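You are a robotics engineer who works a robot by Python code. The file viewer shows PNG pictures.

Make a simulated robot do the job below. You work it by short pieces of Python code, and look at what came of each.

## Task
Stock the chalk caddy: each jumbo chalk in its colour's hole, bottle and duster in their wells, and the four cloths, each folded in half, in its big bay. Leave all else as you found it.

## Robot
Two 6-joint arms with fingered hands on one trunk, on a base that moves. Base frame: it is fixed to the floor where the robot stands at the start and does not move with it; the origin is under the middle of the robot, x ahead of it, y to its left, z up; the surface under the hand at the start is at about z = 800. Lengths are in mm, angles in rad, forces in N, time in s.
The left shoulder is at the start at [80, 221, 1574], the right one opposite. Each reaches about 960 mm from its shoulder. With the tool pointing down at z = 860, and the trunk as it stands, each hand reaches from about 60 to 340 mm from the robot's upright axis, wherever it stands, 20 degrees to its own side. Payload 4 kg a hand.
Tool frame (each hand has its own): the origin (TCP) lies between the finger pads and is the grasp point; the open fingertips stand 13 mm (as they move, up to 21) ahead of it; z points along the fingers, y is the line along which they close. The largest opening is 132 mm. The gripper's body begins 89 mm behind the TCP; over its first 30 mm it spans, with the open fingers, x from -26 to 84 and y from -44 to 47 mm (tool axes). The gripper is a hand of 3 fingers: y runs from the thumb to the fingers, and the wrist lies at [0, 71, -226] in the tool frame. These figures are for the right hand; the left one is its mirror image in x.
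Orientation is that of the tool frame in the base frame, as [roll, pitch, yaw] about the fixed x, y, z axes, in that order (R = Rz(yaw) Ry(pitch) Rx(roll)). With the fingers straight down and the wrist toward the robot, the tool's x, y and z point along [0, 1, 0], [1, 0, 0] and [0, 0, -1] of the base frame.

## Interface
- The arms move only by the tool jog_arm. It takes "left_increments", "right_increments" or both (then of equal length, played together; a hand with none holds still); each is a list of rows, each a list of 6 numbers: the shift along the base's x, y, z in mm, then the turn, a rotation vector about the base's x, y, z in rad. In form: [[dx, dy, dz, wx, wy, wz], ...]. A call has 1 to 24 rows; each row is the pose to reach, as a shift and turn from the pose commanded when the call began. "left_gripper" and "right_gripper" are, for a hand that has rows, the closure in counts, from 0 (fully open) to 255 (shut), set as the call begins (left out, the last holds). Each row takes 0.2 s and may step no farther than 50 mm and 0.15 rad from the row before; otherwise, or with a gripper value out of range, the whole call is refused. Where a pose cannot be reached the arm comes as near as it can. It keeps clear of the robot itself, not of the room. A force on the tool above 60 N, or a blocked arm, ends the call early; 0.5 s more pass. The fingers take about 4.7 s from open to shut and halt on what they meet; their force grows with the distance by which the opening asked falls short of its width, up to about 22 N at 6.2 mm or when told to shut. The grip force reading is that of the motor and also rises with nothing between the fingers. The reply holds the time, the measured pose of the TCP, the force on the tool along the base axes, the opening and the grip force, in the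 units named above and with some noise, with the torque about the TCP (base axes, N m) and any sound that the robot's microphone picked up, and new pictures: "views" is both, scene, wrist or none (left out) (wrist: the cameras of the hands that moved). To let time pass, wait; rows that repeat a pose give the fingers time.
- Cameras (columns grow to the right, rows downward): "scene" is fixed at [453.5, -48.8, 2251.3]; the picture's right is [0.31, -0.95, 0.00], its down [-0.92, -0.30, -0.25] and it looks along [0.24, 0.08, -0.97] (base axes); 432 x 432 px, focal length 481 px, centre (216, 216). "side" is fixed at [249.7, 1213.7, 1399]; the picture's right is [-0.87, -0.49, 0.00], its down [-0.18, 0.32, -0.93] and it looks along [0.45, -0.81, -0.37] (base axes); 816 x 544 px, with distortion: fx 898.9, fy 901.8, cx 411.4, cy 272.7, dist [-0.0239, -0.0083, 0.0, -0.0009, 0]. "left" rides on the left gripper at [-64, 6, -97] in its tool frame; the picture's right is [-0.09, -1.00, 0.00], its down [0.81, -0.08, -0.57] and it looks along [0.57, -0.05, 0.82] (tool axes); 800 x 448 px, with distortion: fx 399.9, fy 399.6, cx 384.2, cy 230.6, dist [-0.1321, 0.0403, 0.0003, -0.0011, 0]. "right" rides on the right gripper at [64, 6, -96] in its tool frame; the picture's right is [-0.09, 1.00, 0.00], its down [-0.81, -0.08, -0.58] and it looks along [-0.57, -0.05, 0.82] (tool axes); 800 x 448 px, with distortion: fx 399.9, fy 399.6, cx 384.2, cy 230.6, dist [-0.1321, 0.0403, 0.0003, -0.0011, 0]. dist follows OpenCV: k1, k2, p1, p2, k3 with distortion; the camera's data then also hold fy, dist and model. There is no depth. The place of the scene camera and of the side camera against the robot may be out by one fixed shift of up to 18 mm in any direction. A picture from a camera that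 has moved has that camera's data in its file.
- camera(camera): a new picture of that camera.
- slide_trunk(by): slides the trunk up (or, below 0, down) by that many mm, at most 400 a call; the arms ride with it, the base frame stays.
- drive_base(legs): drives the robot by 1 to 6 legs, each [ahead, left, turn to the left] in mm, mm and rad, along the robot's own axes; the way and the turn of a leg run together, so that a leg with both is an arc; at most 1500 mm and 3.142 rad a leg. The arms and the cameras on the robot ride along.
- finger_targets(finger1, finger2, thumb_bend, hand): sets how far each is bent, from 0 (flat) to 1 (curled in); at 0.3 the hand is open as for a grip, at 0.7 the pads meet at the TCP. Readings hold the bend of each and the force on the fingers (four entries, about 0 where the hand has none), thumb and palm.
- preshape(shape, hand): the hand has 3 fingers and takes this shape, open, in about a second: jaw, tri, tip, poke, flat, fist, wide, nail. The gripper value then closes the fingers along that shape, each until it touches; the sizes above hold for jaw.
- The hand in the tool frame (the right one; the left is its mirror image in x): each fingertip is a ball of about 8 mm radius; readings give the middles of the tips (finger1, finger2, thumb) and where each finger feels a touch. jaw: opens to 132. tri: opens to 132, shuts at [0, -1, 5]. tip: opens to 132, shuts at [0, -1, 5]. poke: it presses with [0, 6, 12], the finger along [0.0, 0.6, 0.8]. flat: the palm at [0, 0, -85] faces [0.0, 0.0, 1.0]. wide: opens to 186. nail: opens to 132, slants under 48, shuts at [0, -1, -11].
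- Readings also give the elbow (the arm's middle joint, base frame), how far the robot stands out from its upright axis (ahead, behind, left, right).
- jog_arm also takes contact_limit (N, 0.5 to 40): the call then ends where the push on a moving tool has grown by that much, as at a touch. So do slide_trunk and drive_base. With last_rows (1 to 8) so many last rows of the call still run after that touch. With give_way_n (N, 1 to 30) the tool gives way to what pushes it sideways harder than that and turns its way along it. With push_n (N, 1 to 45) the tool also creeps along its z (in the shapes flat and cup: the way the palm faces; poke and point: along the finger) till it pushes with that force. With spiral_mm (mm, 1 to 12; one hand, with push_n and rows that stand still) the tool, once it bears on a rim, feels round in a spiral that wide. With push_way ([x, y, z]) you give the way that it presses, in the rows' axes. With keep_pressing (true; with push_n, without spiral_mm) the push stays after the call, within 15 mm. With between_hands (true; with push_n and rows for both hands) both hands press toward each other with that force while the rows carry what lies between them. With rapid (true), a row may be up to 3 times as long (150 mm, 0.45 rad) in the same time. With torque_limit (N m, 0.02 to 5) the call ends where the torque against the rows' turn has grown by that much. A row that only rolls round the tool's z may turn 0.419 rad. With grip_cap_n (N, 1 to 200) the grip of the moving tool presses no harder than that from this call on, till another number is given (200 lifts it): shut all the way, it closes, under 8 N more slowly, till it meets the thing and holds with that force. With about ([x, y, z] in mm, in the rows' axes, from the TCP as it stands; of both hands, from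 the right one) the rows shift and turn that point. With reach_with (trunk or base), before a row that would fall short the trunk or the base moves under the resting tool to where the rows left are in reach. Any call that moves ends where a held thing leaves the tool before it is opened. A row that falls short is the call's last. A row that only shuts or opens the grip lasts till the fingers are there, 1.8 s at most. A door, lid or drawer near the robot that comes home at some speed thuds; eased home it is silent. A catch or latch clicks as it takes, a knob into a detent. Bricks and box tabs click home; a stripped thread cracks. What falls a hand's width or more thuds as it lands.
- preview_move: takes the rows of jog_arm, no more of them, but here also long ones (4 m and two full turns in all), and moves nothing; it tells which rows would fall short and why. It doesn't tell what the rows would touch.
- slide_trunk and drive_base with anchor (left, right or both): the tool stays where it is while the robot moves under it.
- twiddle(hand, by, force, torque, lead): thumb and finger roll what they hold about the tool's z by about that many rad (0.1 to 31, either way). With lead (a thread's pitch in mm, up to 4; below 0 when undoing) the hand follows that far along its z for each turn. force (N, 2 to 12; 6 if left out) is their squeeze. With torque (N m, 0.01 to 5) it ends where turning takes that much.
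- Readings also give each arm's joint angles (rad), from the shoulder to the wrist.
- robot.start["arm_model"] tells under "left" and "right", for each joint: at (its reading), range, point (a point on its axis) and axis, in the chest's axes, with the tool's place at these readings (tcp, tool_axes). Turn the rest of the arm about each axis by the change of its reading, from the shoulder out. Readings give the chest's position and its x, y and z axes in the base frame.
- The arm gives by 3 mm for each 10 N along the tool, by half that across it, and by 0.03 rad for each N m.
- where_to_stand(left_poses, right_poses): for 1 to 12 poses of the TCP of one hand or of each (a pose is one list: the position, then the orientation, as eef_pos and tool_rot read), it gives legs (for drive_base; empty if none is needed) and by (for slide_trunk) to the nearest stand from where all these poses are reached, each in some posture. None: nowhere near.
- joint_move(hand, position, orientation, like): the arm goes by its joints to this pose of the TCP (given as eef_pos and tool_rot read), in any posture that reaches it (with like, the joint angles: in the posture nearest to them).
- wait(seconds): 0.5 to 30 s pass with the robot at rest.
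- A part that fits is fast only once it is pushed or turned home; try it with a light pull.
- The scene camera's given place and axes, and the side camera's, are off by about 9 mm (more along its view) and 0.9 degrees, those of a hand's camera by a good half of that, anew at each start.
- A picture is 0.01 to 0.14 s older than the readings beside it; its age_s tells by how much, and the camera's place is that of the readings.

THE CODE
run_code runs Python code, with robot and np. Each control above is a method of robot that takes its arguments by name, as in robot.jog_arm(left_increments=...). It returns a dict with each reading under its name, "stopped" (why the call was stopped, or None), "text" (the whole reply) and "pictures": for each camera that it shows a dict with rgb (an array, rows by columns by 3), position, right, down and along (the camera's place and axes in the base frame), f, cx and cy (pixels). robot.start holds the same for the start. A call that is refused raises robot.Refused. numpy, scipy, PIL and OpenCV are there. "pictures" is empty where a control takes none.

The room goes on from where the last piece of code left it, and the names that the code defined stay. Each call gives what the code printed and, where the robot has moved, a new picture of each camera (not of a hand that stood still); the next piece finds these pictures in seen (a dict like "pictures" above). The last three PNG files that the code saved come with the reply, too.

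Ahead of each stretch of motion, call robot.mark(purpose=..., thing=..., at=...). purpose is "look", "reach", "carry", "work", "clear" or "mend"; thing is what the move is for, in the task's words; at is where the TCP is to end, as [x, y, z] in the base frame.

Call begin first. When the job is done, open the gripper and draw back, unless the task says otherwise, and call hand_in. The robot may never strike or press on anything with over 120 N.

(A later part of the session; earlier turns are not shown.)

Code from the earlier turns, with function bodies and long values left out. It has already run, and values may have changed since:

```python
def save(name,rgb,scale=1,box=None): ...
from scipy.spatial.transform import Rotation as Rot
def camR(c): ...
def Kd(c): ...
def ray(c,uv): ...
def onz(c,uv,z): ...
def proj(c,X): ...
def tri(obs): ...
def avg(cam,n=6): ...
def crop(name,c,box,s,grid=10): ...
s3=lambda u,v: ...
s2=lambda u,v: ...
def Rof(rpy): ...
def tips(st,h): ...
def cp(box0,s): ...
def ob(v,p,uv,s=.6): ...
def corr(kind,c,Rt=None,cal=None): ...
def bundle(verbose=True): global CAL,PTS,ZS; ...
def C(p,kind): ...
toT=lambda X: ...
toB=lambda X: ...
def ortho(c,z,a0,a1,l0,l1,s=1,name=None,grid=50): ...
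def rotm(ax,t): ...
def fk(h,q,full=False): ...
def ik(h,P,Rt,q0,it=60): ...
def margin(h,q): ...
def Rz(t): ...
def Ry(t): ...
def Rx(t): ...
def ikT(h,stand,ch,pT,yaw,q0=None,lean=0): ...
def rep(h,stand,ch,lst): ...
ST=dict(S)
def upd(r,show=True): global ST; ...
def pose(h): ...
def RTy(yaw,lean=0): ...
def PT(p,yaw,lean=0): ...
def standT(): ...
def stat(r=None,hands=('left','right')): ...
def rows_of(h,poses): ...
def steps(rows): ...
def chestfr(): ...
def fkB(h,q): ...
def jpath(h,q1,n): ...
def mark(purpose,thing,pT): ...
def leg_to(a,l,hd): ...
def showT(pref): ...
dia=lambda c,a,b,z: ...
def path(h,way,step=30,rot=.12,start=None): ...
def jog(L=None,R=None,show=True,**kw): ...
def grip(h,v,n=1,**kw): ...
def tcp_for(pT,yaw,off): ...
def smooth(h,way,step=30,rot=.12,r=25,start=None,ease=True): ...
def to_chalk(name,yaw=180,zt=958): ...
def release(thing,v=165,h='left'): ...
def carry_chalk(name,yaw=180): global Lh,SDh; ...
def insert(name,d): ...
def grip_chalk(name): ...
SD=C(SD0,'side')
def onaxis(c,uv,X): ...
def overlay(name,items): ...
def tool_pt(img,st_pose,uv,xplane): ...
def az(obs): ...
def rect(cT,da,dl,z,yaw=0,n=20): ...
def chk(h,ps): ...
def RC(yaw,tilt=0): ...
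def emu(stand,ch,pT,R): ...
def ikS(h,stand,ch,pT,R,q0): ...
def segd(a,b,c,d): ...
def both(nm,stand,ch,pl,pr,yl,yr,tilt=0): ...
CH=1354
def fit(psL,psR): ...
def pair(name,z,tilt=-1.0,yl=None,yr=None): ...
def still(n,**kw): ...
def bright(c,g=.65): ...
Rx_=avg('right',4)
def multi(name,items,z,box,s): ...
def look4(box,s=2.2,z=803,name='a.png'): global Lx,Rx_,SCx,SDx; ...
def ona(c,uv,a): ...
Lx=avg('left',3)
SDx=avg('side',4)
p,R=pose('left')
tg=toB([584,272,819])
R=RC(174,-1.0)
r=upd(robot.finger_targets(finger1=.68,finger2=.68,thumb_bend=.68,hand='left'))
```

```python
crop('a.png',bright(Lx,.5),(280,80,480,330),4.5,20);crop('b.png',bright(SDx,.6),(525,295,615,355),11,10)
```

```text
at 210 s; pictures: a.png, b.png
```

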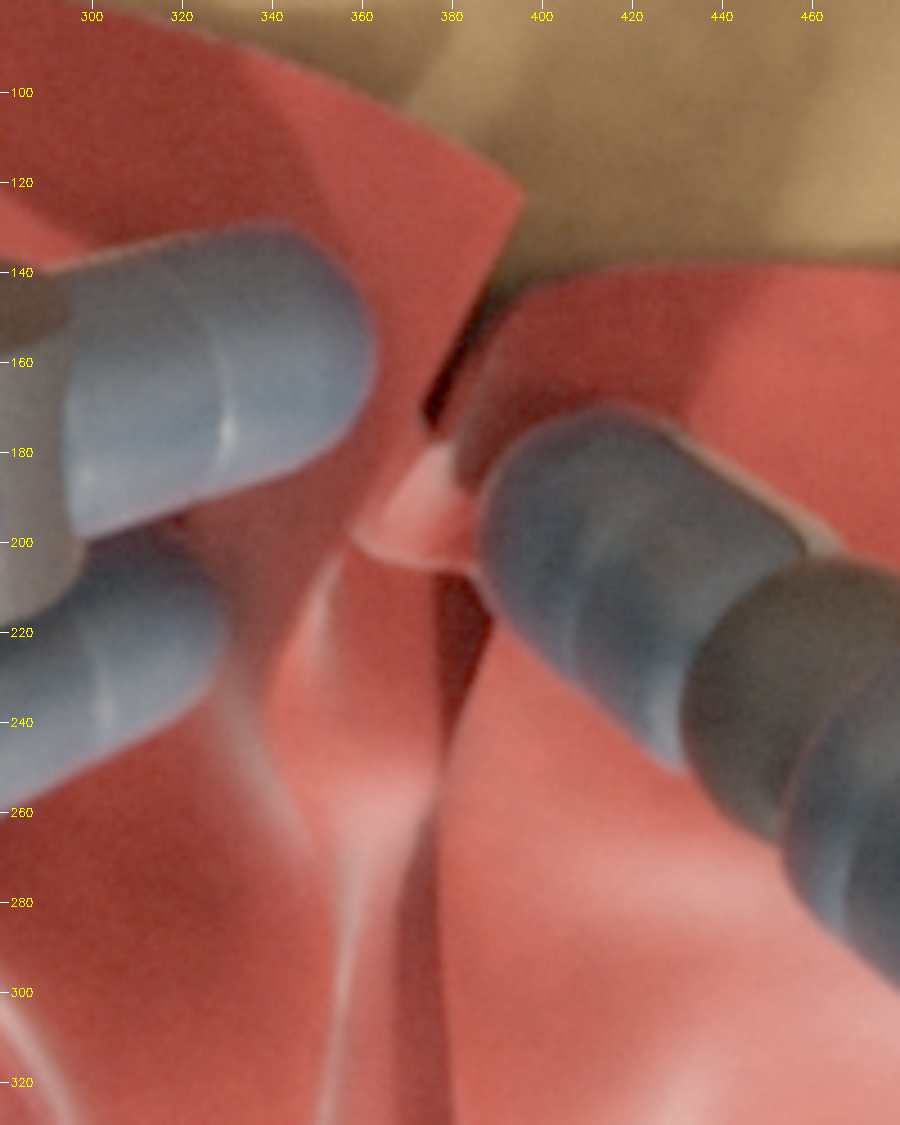

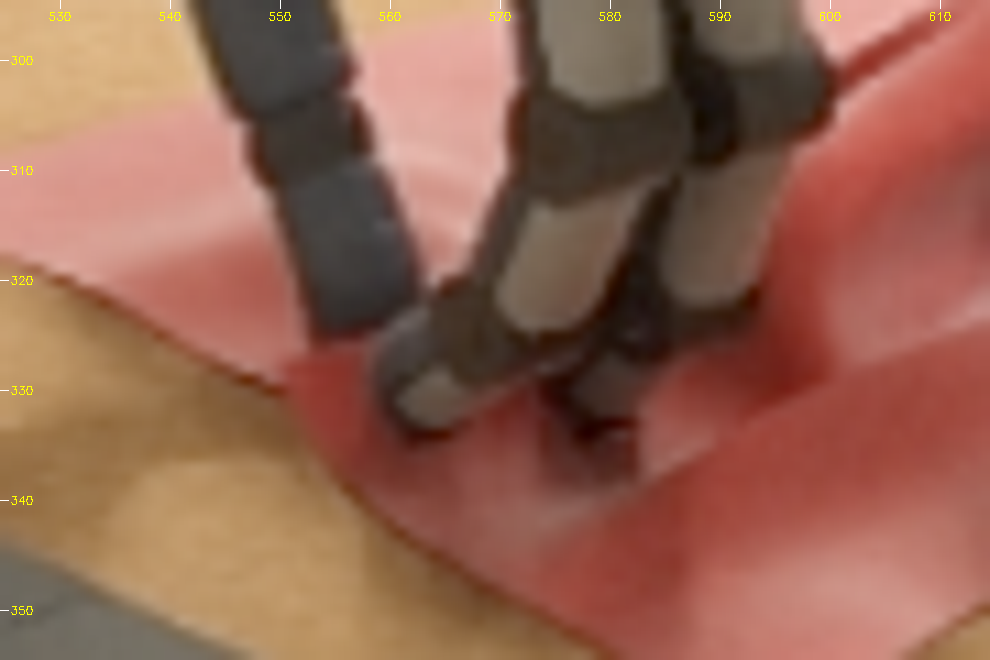

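```python
mark('work','red cloth',toT(pose('left')[0]))
r=grip('left',255,n=1,push_n=4)
pL,RL=pose('left');pR,RR=pose('right')
mark('carry','red cloth',toT(pL+[0,0,40]))
jog([(pL+[0,0,z],RL) for z in (6,14,24,34,42)],[(pR+[0,0,z],RR) for z in (0,2,6,10,14)]);print(ST['left_fingertips'],ST['right_fingertips'])
Lx=avg('left',3);SDx=avg('side',4)
crop('a.png',bright(Lx,.55),(200,20,560,400),2.6,20);crop('b.png',bright(SDx,.7),(490,230,710,380),5,20)
```

```text
t 211.7 stopped: None stand [51.2 13.1  0.2] chest 1354.4
  left T [583.2 272.  817.5] yaw 174.1 z [-0.015, 0.006, -1.0] F [-4.   0.7  5.4] open 0.0 grip 22.0 q [ 0.12  0.03  1.84  0.15 -1.2   2.91]
  tips [[-12.3, 9.0, 6.3], [12.2, 8.7, 3.3], [-0.2, -3.2, 2.7]] [0.0, 0.0, 0.0, 0.0, 0.0, 0.0]
t 213.2 stopped: None stand [51.2 13.1  0.1] chest 1354.3
  left T [583.3 271.8 857.5] yaw 174.1 z [-0.013, 0.003, -1.0] F [-1.1 -0.2  0.1] open 0.0 grip 22.3 q [ 0.12  0.05  1.94  0.14 -1.31  2.93]
  right T [556.2  88.5 848.8] yaw 179.8 z [-0.011, -0.005, -1.0] F [ 0.4 -0.2 -0.7] open 3.8 grip 21.9 q [-0.7   0.24  1.66 -0.44 -1.37 -2.47]
[[-12.1, 8.3, 5.8], [12.2, 8.7, 3.3], [-0.2, -3.2, 2.7]] [[11.7, 0.4, 3.2], [-11.5, 0.1, 3.9], [-0.6, -10.7, 2.7]]
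at 213 s; pictures: scene, right, left, side, a.png, b.png
```

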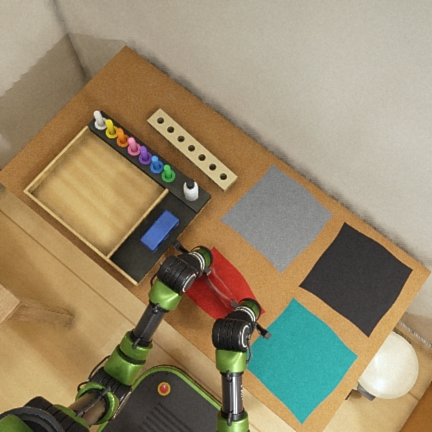

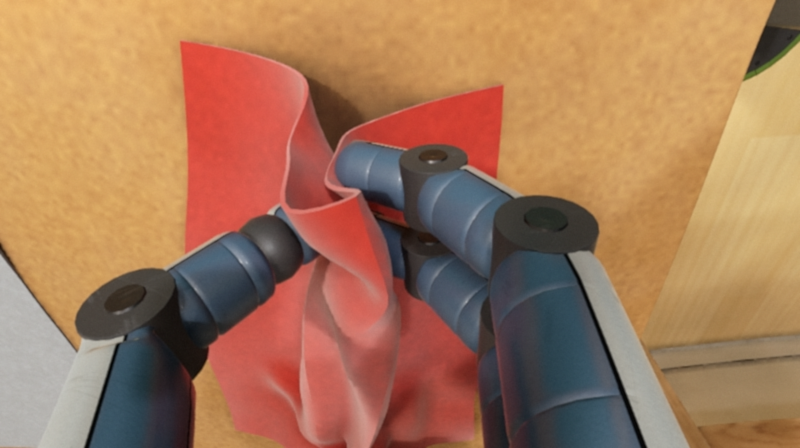

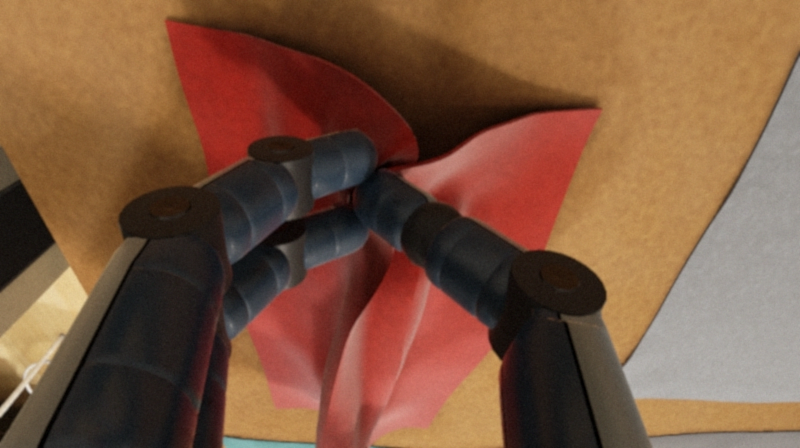

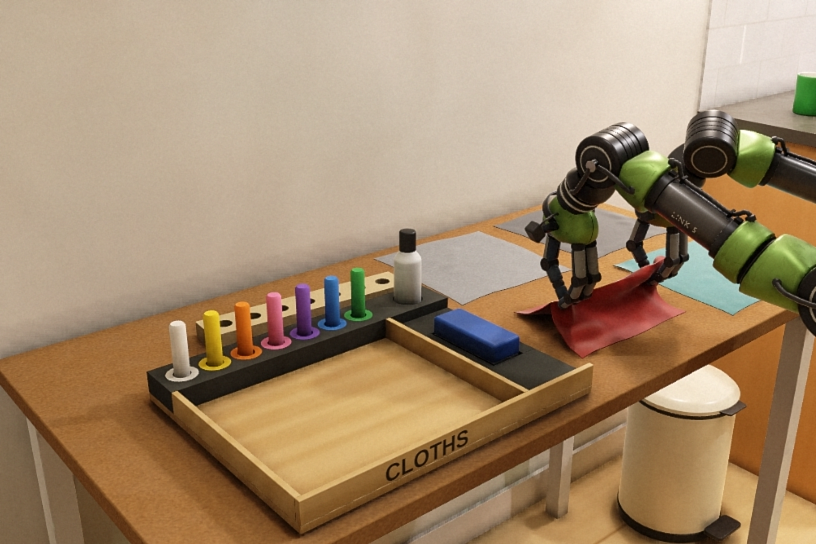

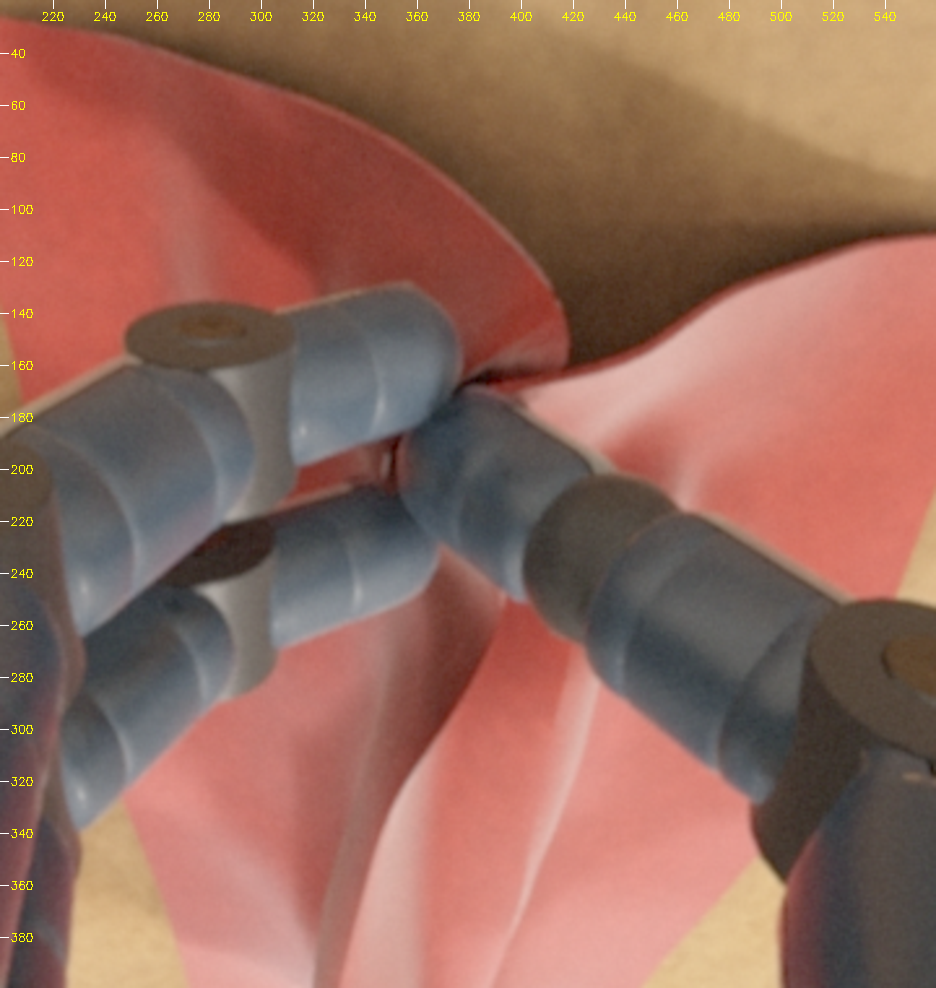

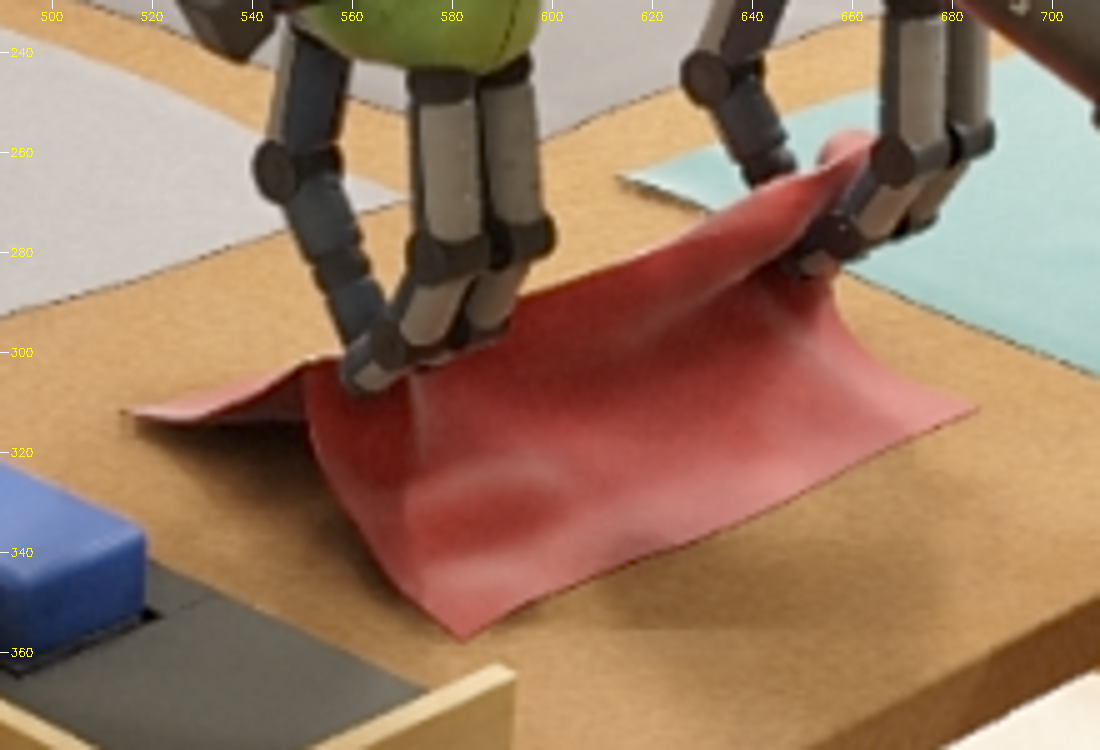

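```python
BAYST=(70,300,10);LC=665
def two(wl,wr,step=26,rot=.12,**kw):
    pl,pr=fit(smooth('left',wl,step,rot),smooth('right',wr,step,rot))
    pv=robot.preview_move(left_increments=rows_of('left',pl),right_increments=rows_of('right',pr))['text']
    assert pv.startswith('every row is in reach'),pv
    return jog(pl,pr,**kw)
cl_=emu(BAYST,CH,(600,LC+92,985),RC(176));cr2=emu(BAYST,CH,(597,LC-91,975),RC(180));print(toT(cl_[0]),toT(cr2[0]))
pL,RL=pose('left');pR,RR=pose('right')
mark('carry','red cloth',toT(cl_[0]))
two([(pL+toB([0,0,95]),RL,40),cl_],[(pR+toB([6,0,95]),RR,40),cr2],22)
SDx=avg('side',4);crop('b.png',bright(SDx,.7),(380,110,680,380),4,20)
```

```text
[651.95 372.03 985.3 ] [617.48 192.28 975.3 ]
t 215.9 stopped: None stand [51.2 13.1  0.1] chest 1354.3
  left T [652.5 372.4 985.1] yaw 166.2 z [-0.0, 0.0, -1.0] F [-1.1  0.2  0. ] open 0.0 grip 21.8 q [ 0.33  0.41  1.84  0.36 -1.63  2.7 ]
  right T [617.  192.7 976.2] yaw 170.2 z [-0.002, -0.004, -1.0] F [ 0.5 -0.1 -0.6] open 3.8 grip 22.5 q [-0.79  0.67  1.38 -0.56 -1.59 -2.32]
at 216 s; pictures: scene, right, left, side, b.png
```

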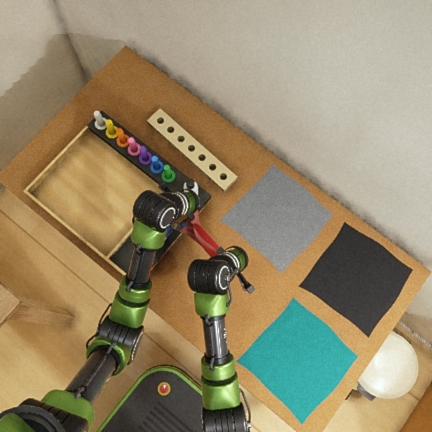

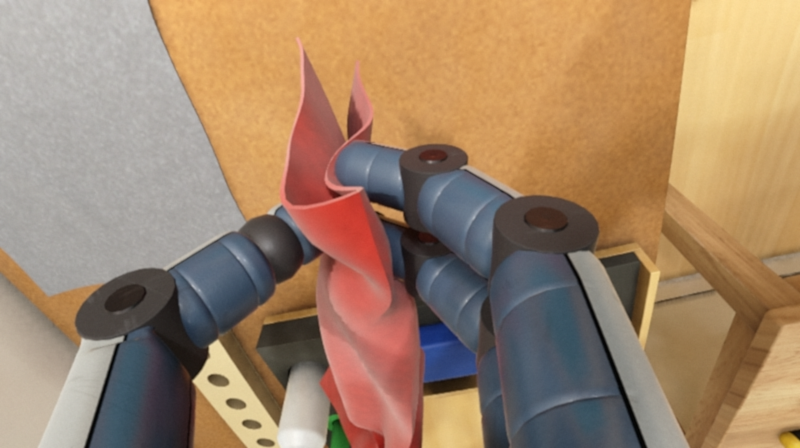

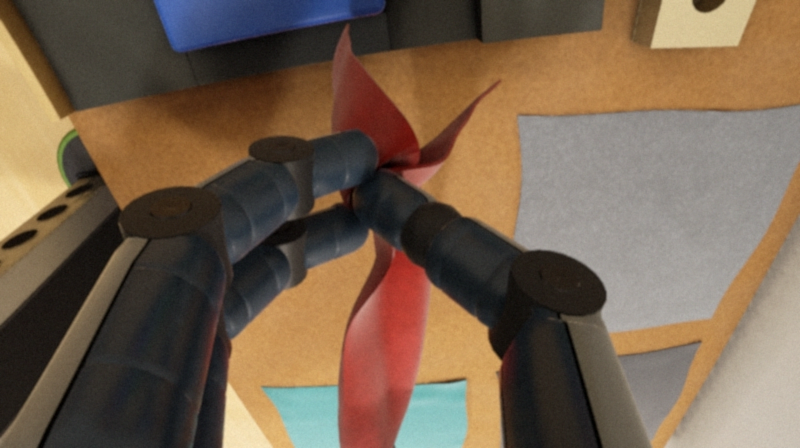

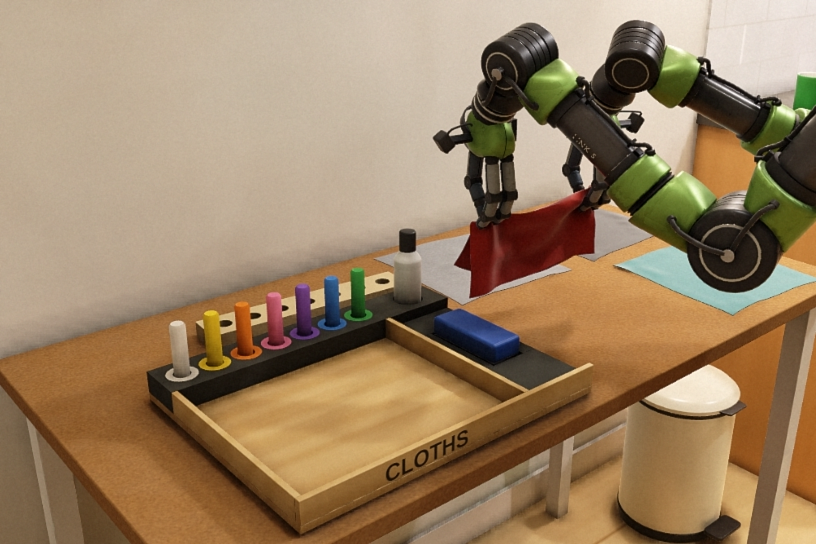

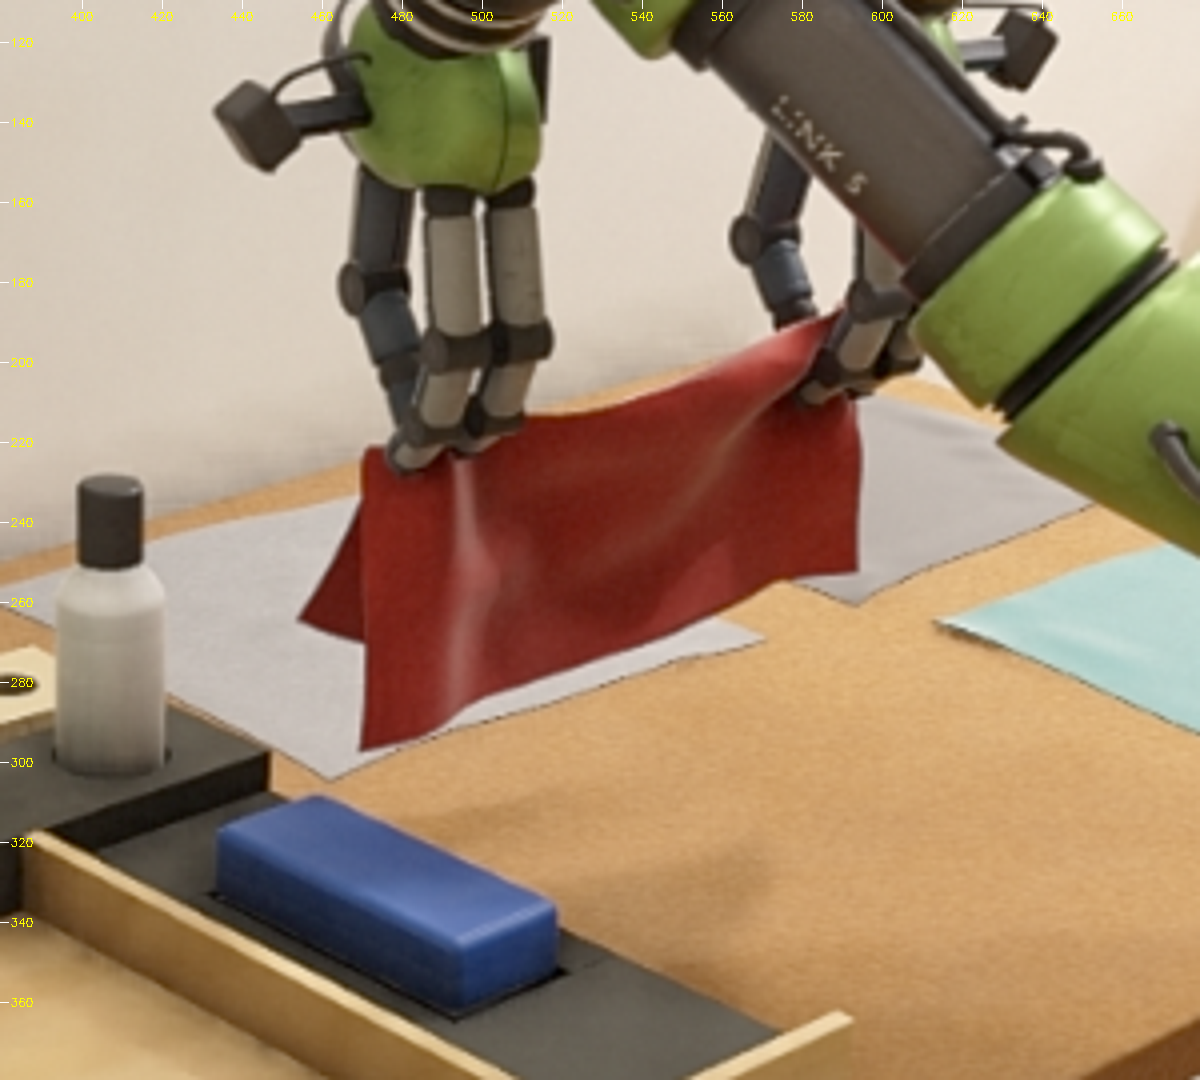

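```python
cl=C(seen['left'],'left');cr_=C(seen['right'],'right')
for nm,o in (('left near',[(cl,(347,25)),(SD,(469.6,296.8))]),('left far',[(cl,(500,81)),(SD,(454.3,264.5))]),('right near',[(cr_,(358,63)),(SD,(594,252.4))]),('left top',[(cl,(417,150)),(SD,(470.5,221.5))])):
    X,e=tri(o);print(nm,toT(X).round(1),e)
mark('carry','red cloth',(600,LC+92,985))
upd(robot.drive_base(legs=[leg_to(*BAYST)]))
SDx=avg('side',4);crop('b.png',bright(SDx,.7),(200,150,560,480),3,20)
```

```text
left near [644.7 407.2 873.2] [array([-0.5,  0.9]), array([-0.3,  0. ])]
left far [713.3 374.7 893.4] [array([-0.8,  1. ]), array([-0.4,  0. ])]
right near [616.  169.6 891.5] [array([ 0.2, -0.2]), array([-0.1, -0. ])]
left top [669.3 383.1 974.7] [array([ 2.5, -4.9]), array([ 1.1, -0.4])]
t 219.2 stopped: None stand [ 70.5 296.7  10.1] chest 1354.3
  left T [600.  754.5 985.4] yaw 176.1 z [-0.002, -0.002, -1.0] F [-1.3  0.6 -0.1] open 0.0 grip 21.7 q [ 0.33  0.42  1.84  0.36 -1.64  2.7 ]
  right T [596.1 570.9 975.5] yaw -179.9 z [-0.002, -0.002, -1.0] F [ 0.2 -0.2 -0.7] open 3.8 grip 21.7 q [-0.79  0.66  1.38 -0.56 -1.59 -2.32]
at 219 s; pictures: scene, right, left, side, b.png
```

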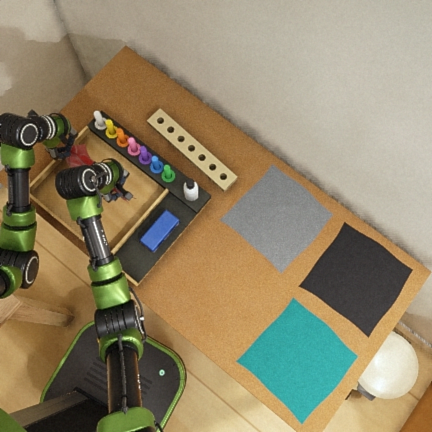

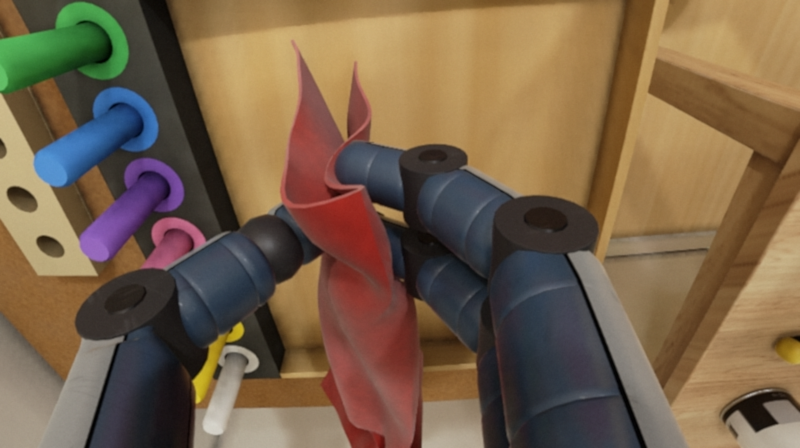

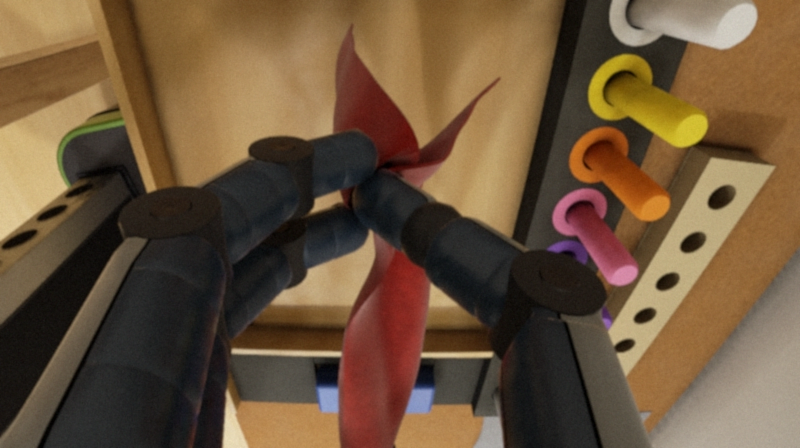

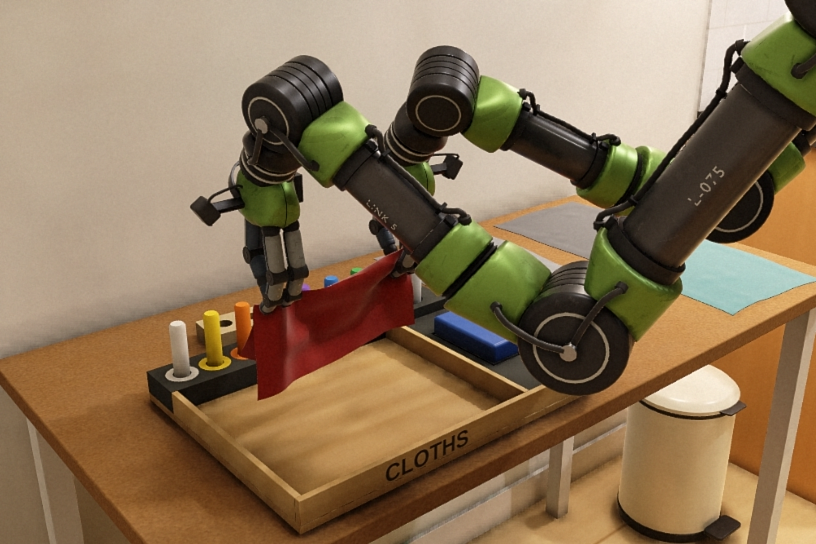

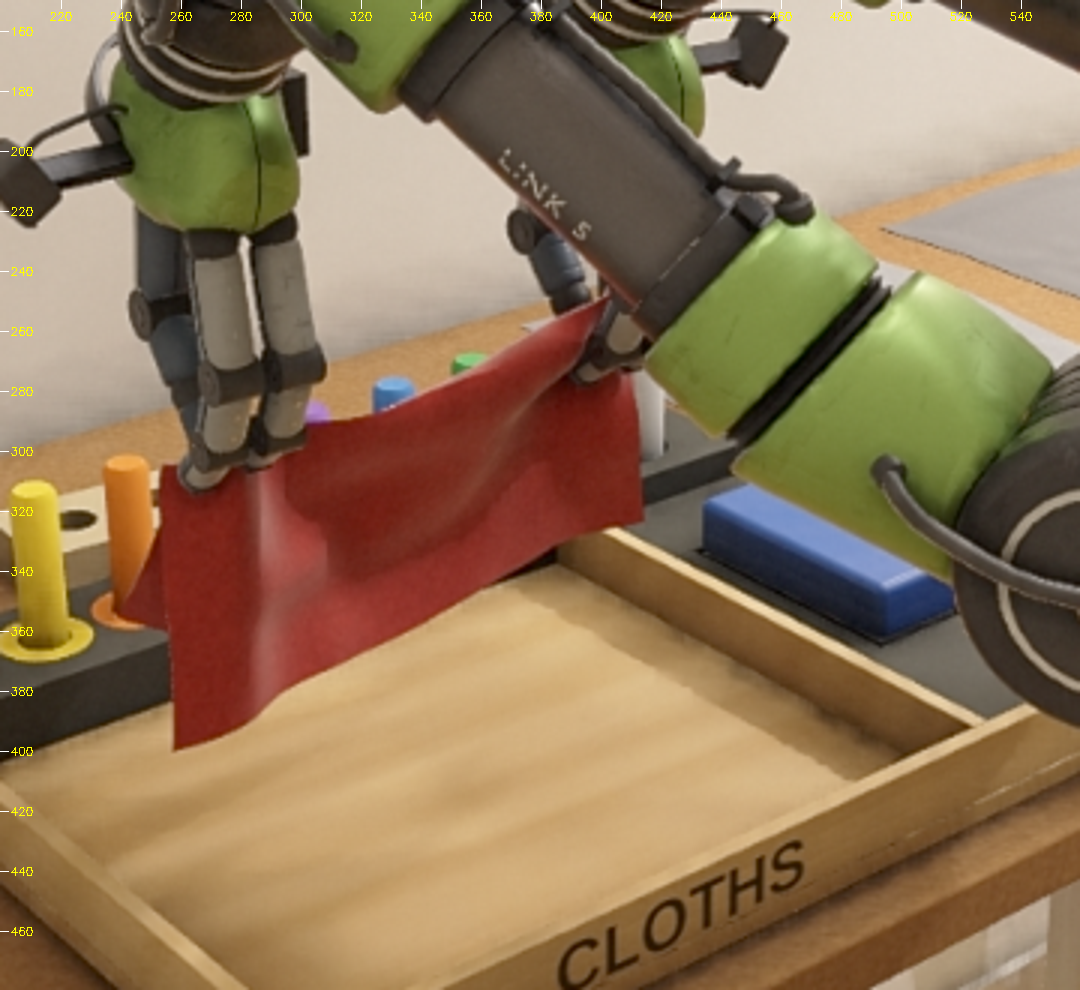

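```python
FLOOR=814.5
UU=np.array([1,.88,.69,.49,.3,.18]);XX=np.array([0,.225,.5,.715,.87,.94])
def lay_way(l,L,dz,a0,floor,hend,tilt,yaw,drag=12):
    """L hanging length below the pinch, dz pinch below the TCP"""
    way=[(toB([a0,l,floor+L+dz+22]),RC(yaw),20),(toB([a0,l,floor+L+dz-1]),RC(yaw),8)]
    us=np.linspace(1,hend/L,6)[1:]
    for i,u in enumerate(us):
        s=(i+1)/len(us);x=np.interp(u,UU[::-1],XX[::-1])*L+drag*s;R=RC(yaw,tilt*s)
        way.append((toB([a0-x,l,floor+u*L])-R[:,2]*dz,R,10))
    return way
def sync(h,way,counts):
    """fixed rows per leg, so that both hands stay in step"""
    pts=[pose(h)]+[w[:2] for w in way];out=[]
    for (p0,Ra),(p1,Rb),n in zip(pts[:-1],pts[1:],counts):
        ang=Rot.from_matrix(Rb@Ra.T).as_rotvec()
        for s in np.linspace(0,1,n+1)[1:]: out.append((p0+(p1-p0)*s,Rot.from_rotvec(ang*s).as_matrix()@Ra))
    return out
def go2(pl,pr,**kw):
    pv=robot.preview_move(left_increments=rows_of('left',pl),right_increments=rows_of('right',pr))['text']
    assert pv.startswith('every row is in reach'),pv
    return jog(pl,pr,**kw)
wl=lay_way(LC+91,102,10,650,FLOOR,17,25,176);wr=lay_way(LC-92,83,4,652,FLOOR,22,25,180)
print([toT(w[0]).round() for w in wl],[toT(w[0]).round() for w in wr])
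cnt=[4,2,2,2,2,2,2]
mark('work','red cloth',toT(wl[-1][0]))
go2(sync('left',wl,cnt),sync('right',wr,cnt))
BAYBOX=(435,730,495,835)
look4(BAYBOX,1.6,817);crop('b.png',bright(SDx,.7),(200,280,560,520),3.5,20)
```

```text
[array([650., 756., 948.]), array([650., 756., 925.]), array([617., 756., 909.]), array([590., 756., 892.]), array([568., 756., 875.]), array([551., 756., 858.]), array([538., 756., 841.])] [array([652., 573., 923.]), array([652., 573., 900.]), array([627., 573., 889.]), array([607., 573., 877.]), array([591., 573., 865.]), array([576., 573., 852.]), array([564., 573., 840.])]
t 222.8 stopped: None stand [ 70.5 296.6  10.1] chest 1354.4
  left T [537.6 756.5 841.4] yaw 176.0 z [0.42, -0.033, -0.907] F [-1.3  0.3 -0.1] open 0.0 grip 21.8 q [ 0.56 -0.06  1.85  0.87 -1.03  2.18]
  right T [563.4 573.1 840.5] yaw -179.8 z [0.425, -0.001, -0.905] F [ 0.5 -0.4 -1. ] open 3.8 grip 21.6 q [-0.98  0.4   1.25 -1.07 -1.23 -1.84]
at 223 s; pictures: scene, right, left, side, a.png, b.png
```

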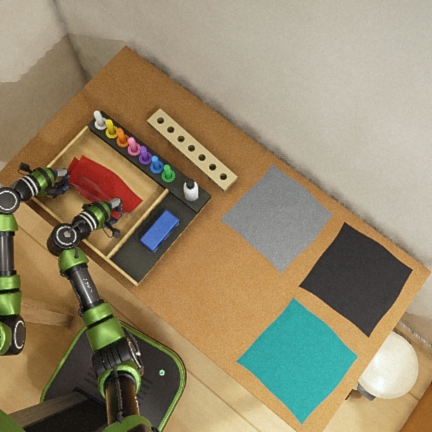

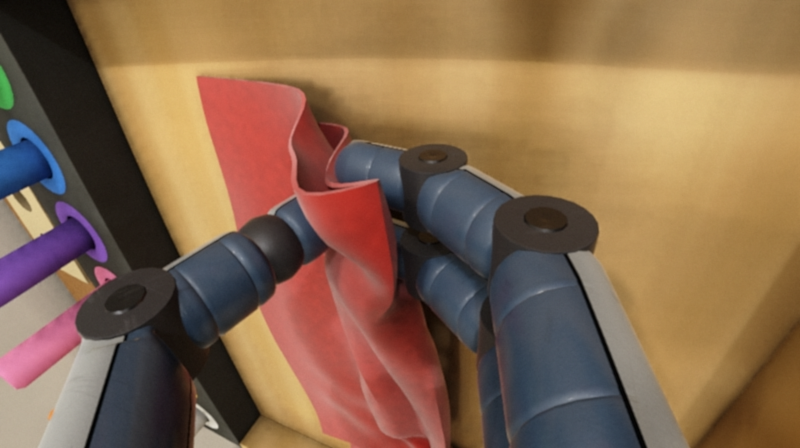

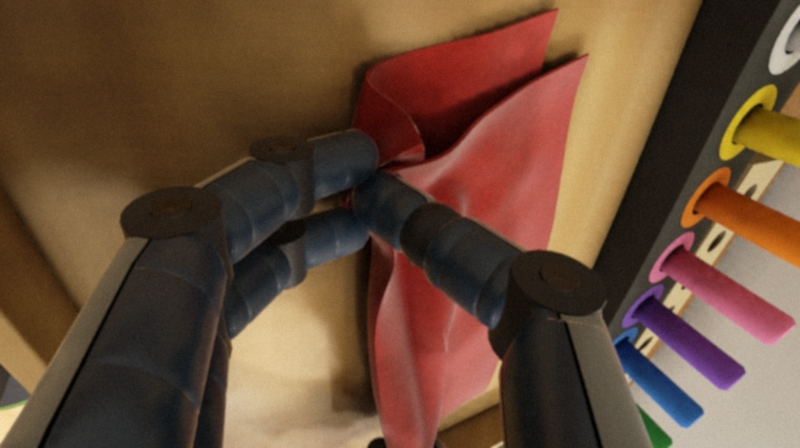

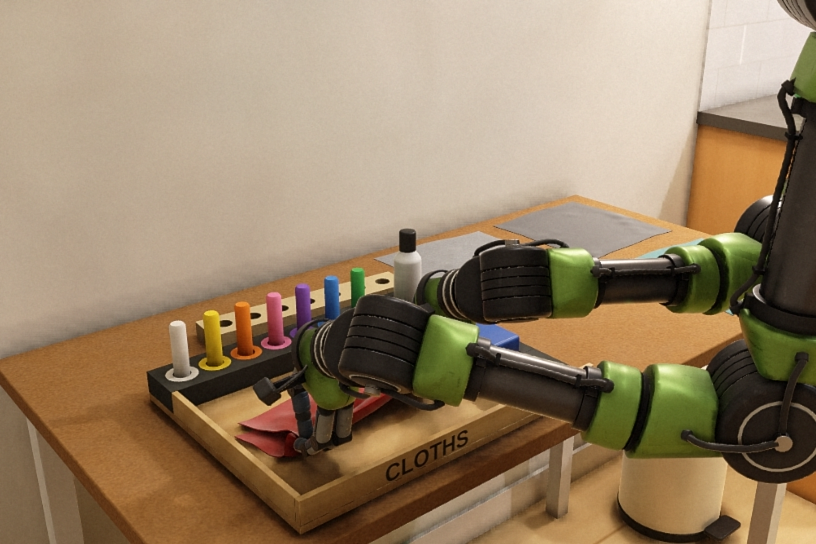

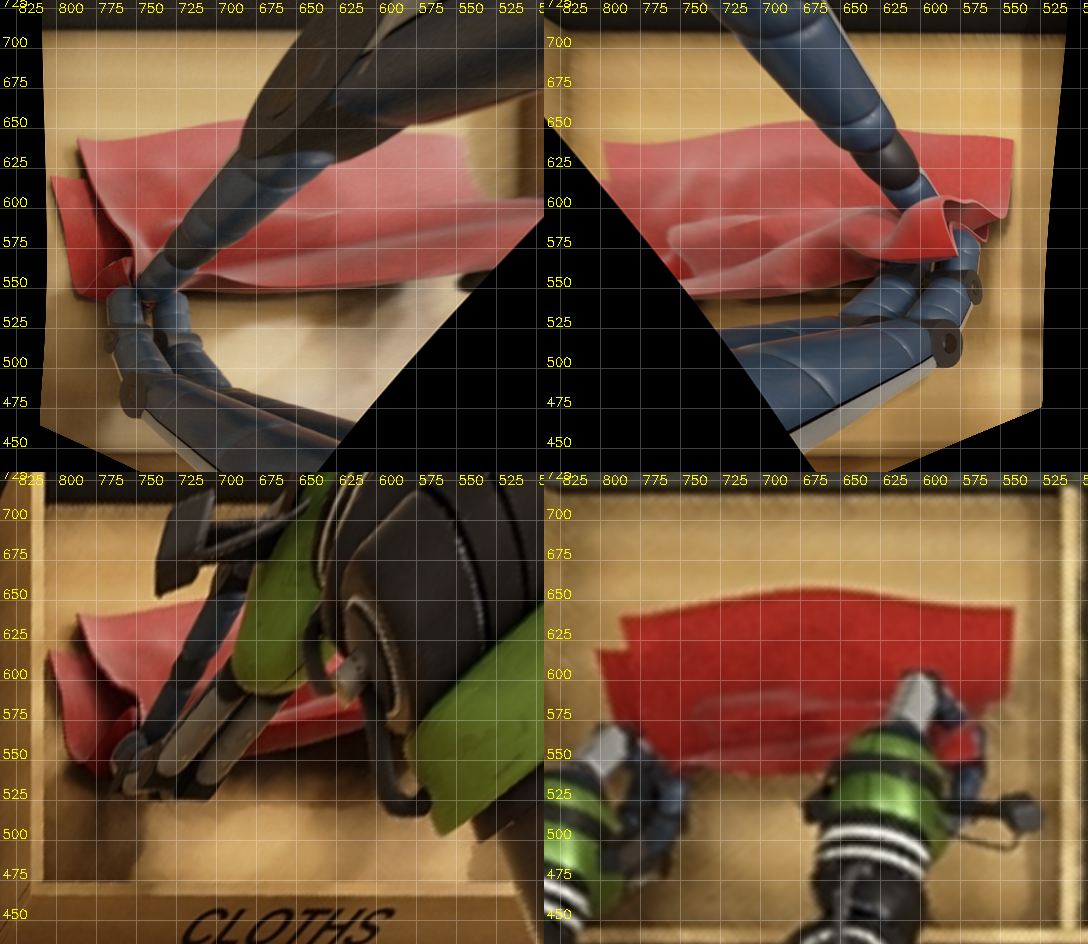

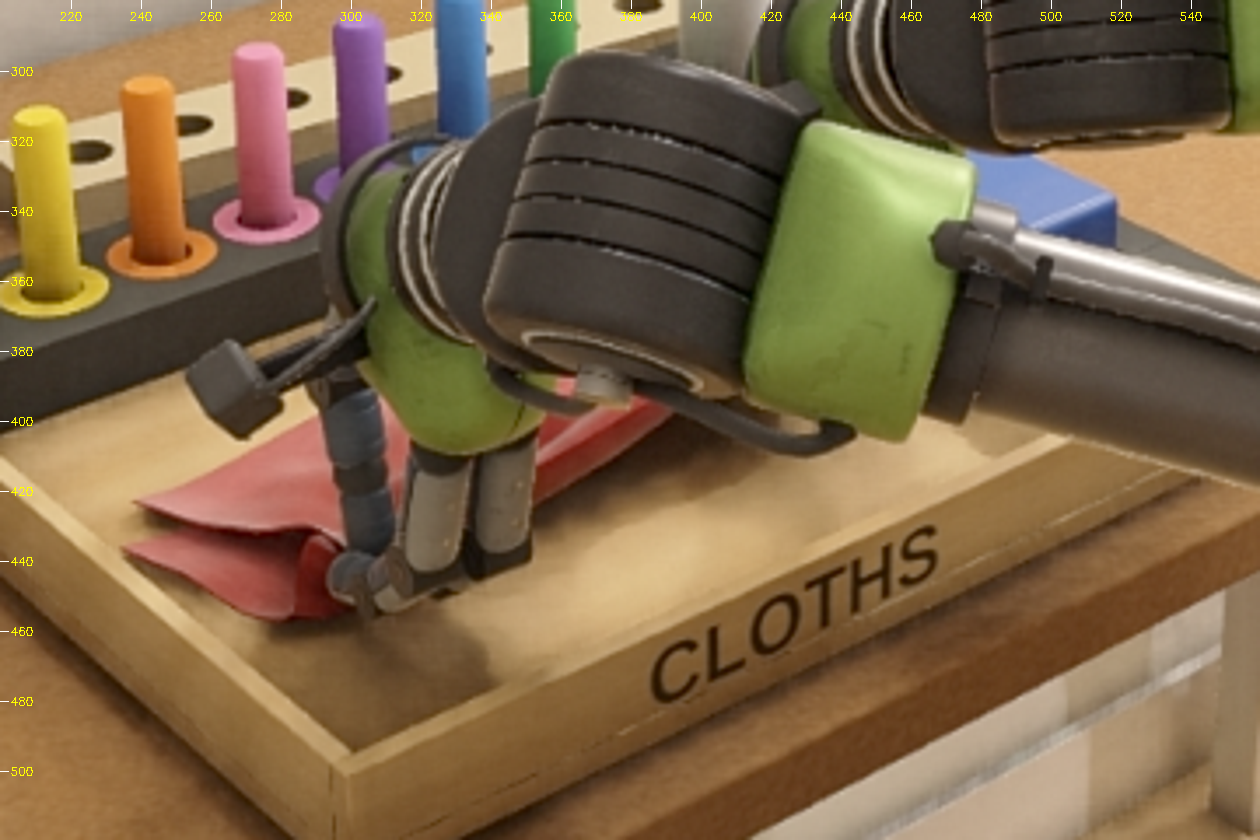

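```python
pL,RL=pose('left');pR,RR=pose('right')
mark('clear','red cloth',toT(pL))
jog([(pL,RL)]*5,[(pR,RR)]*5,left_gripper=195,right_gripper=195);print(ST['left_fingertips'],ST['right_fingertips'])
look4(BAYBOX,1.6,817);crop('b.png',bright(SDx,.7),(200,340,460,500),4,20)
```

```text
t 224.8 stopped: None stand [ 70.5 296.6  10.1] chest 1354.3
  left T [537.6 756.5 840.9] yaw 176.0 z [0.418, -0.033, -0.908] F [-1.4  0.8  0. ] open 32.2 grip 0.0 q [ 0.56 -0.06  1.85  0.87 -1.03  2.18]
  right T [563.6 573.2 840.3] yaw -179.8 z [0.423, -0.001, -0.906] F [ 0.6 -0.4 -0.8] open 32.8 grip 0.0 q [-0.98  0.4   1.25 -1.07 -1.23 -1.84]
[[-12.7, 23.4, 5.2], [12.1, 23.9, 4.7], [-0.2, -24.6, 4.6]] [[11.9, 23.5, 5.0], [-12.0, 24.4, 5.6], [0.1, -25.1, 4.2]]
at 225 s; pictures: scene, right, left, side, a.png, b.png
```

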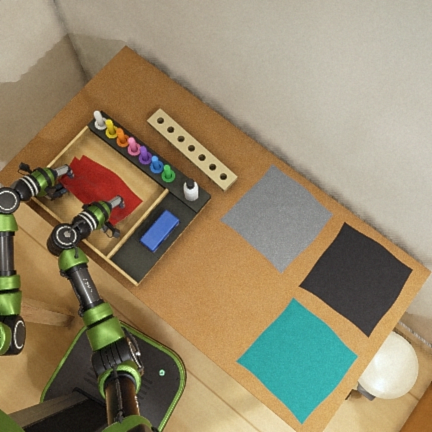

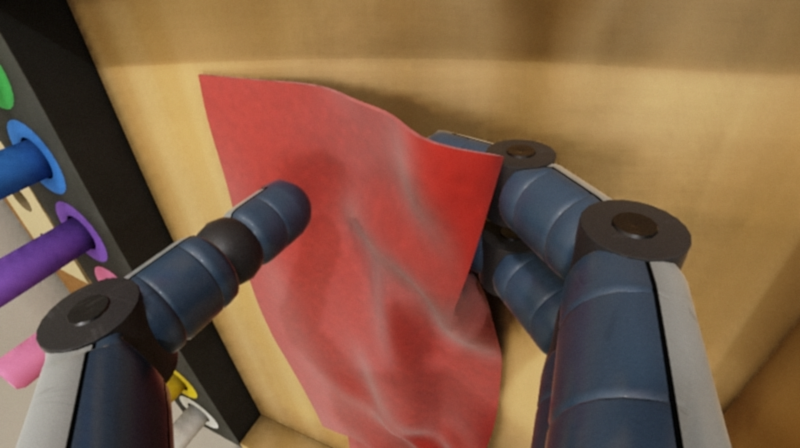

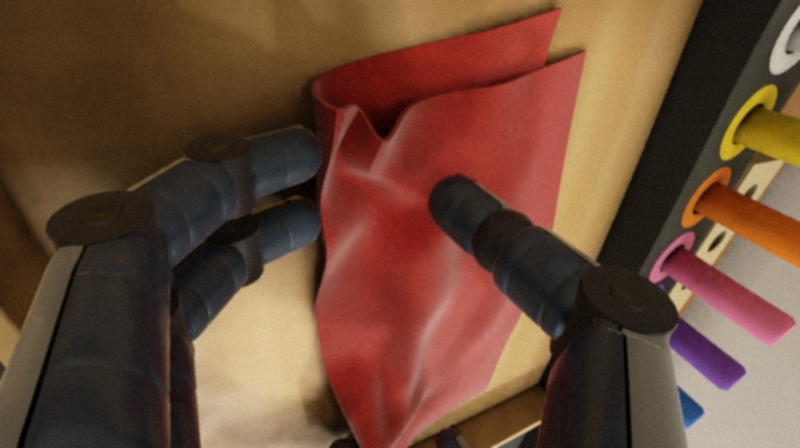

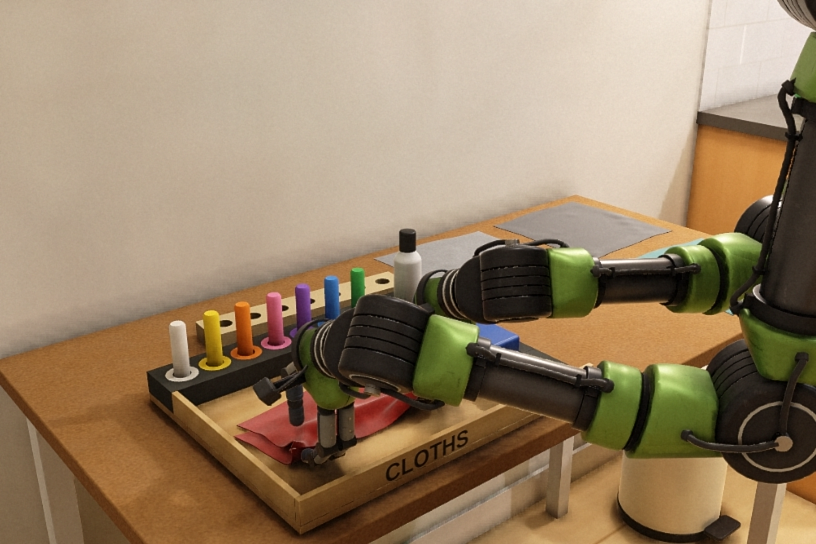

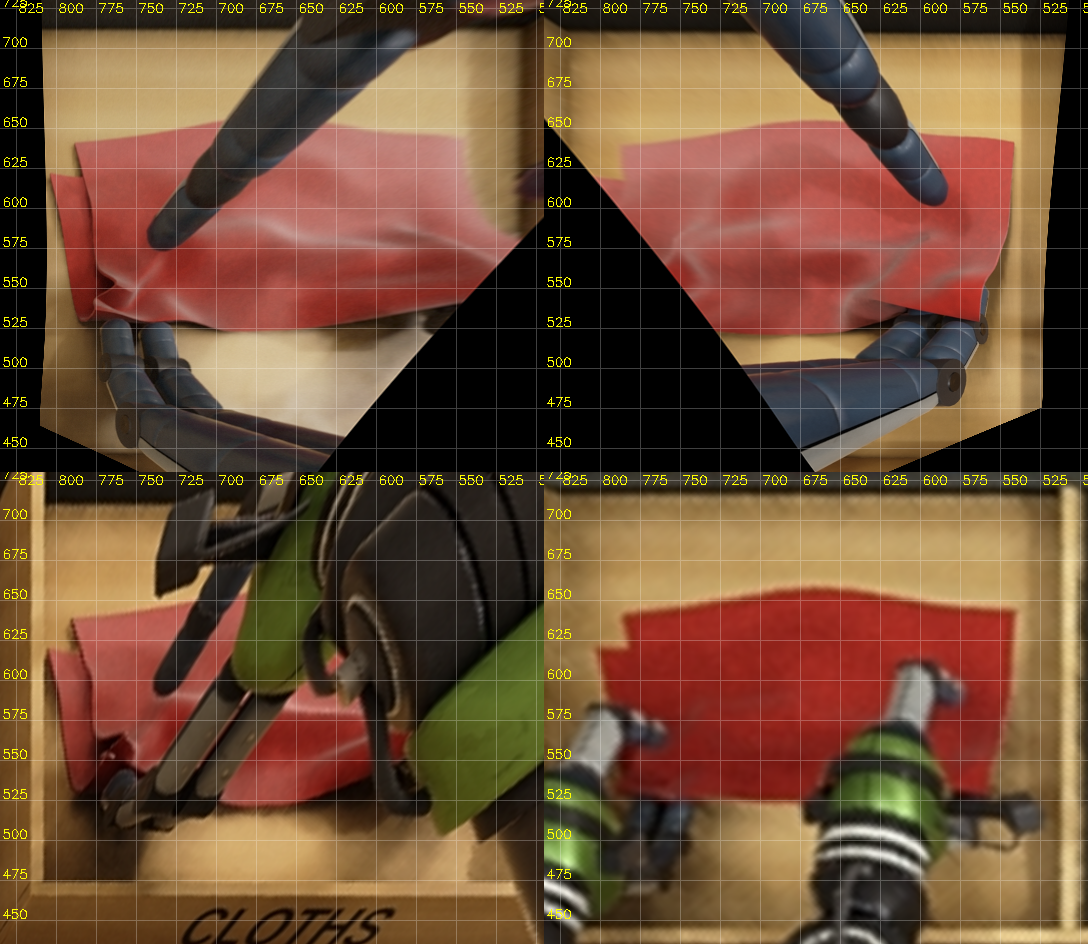

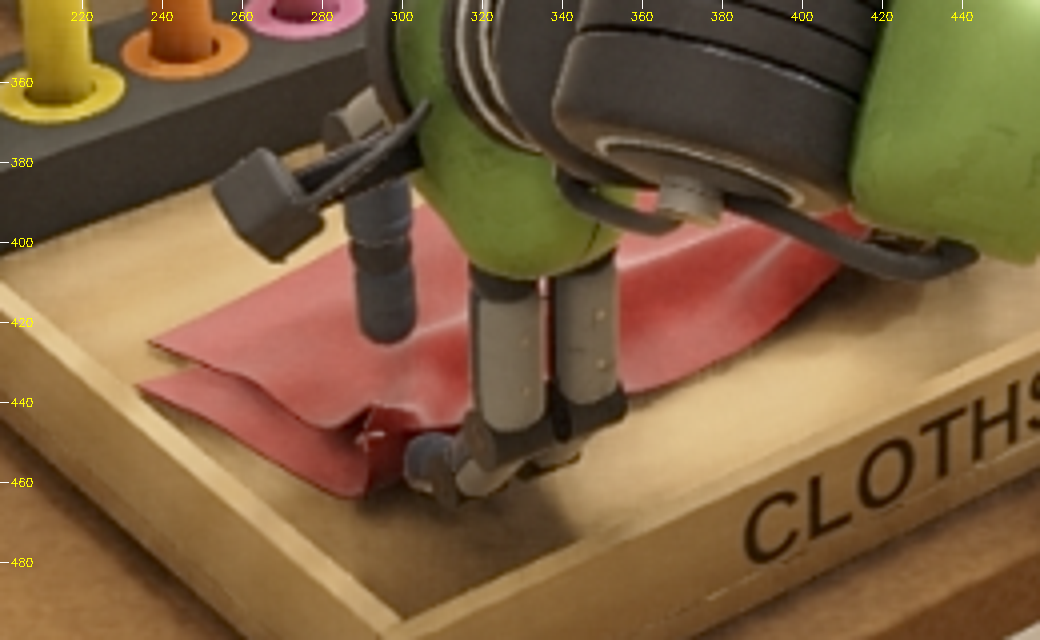

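```python
stat()
```

```text
t 224.8 stopped: None stand [ 70.5 296.6  10.1] chest 1354.3
  left T [537.6 756.5 840.9] yaw 176.0 z [0.418, -0.033, -0.908] F [-1.4  0.8  0. ] open 32.2 grip 0.0 q [ 0.56 -0.06  1.85  0.87 -1.03  2.18]
  right T [563.6 573.2 840.3] yaw -179.8 z [0.423, -0.001, -0.906] F [ 0.6 -0.4 -0.8] open 32.8 grip 0.0 q [-0.98  0.4   1.25 -1.07 -1.23 -1.84]
at 225 s; pictures: none, as the robot has not moved
```

```python
look4(BAYBOX,s=2.0,z=820)
from PIL import Image
Image.fromarray(np.vstack([bright(Lx,.8)['rgb'] if isinstance(bright(Lx,.8),dict) else bright(Lx,.8),Rx_['rgb']]).astype(np.uint8)).save('b.png')
```

```text
at 225 s; pictures: a.png, b.png
```

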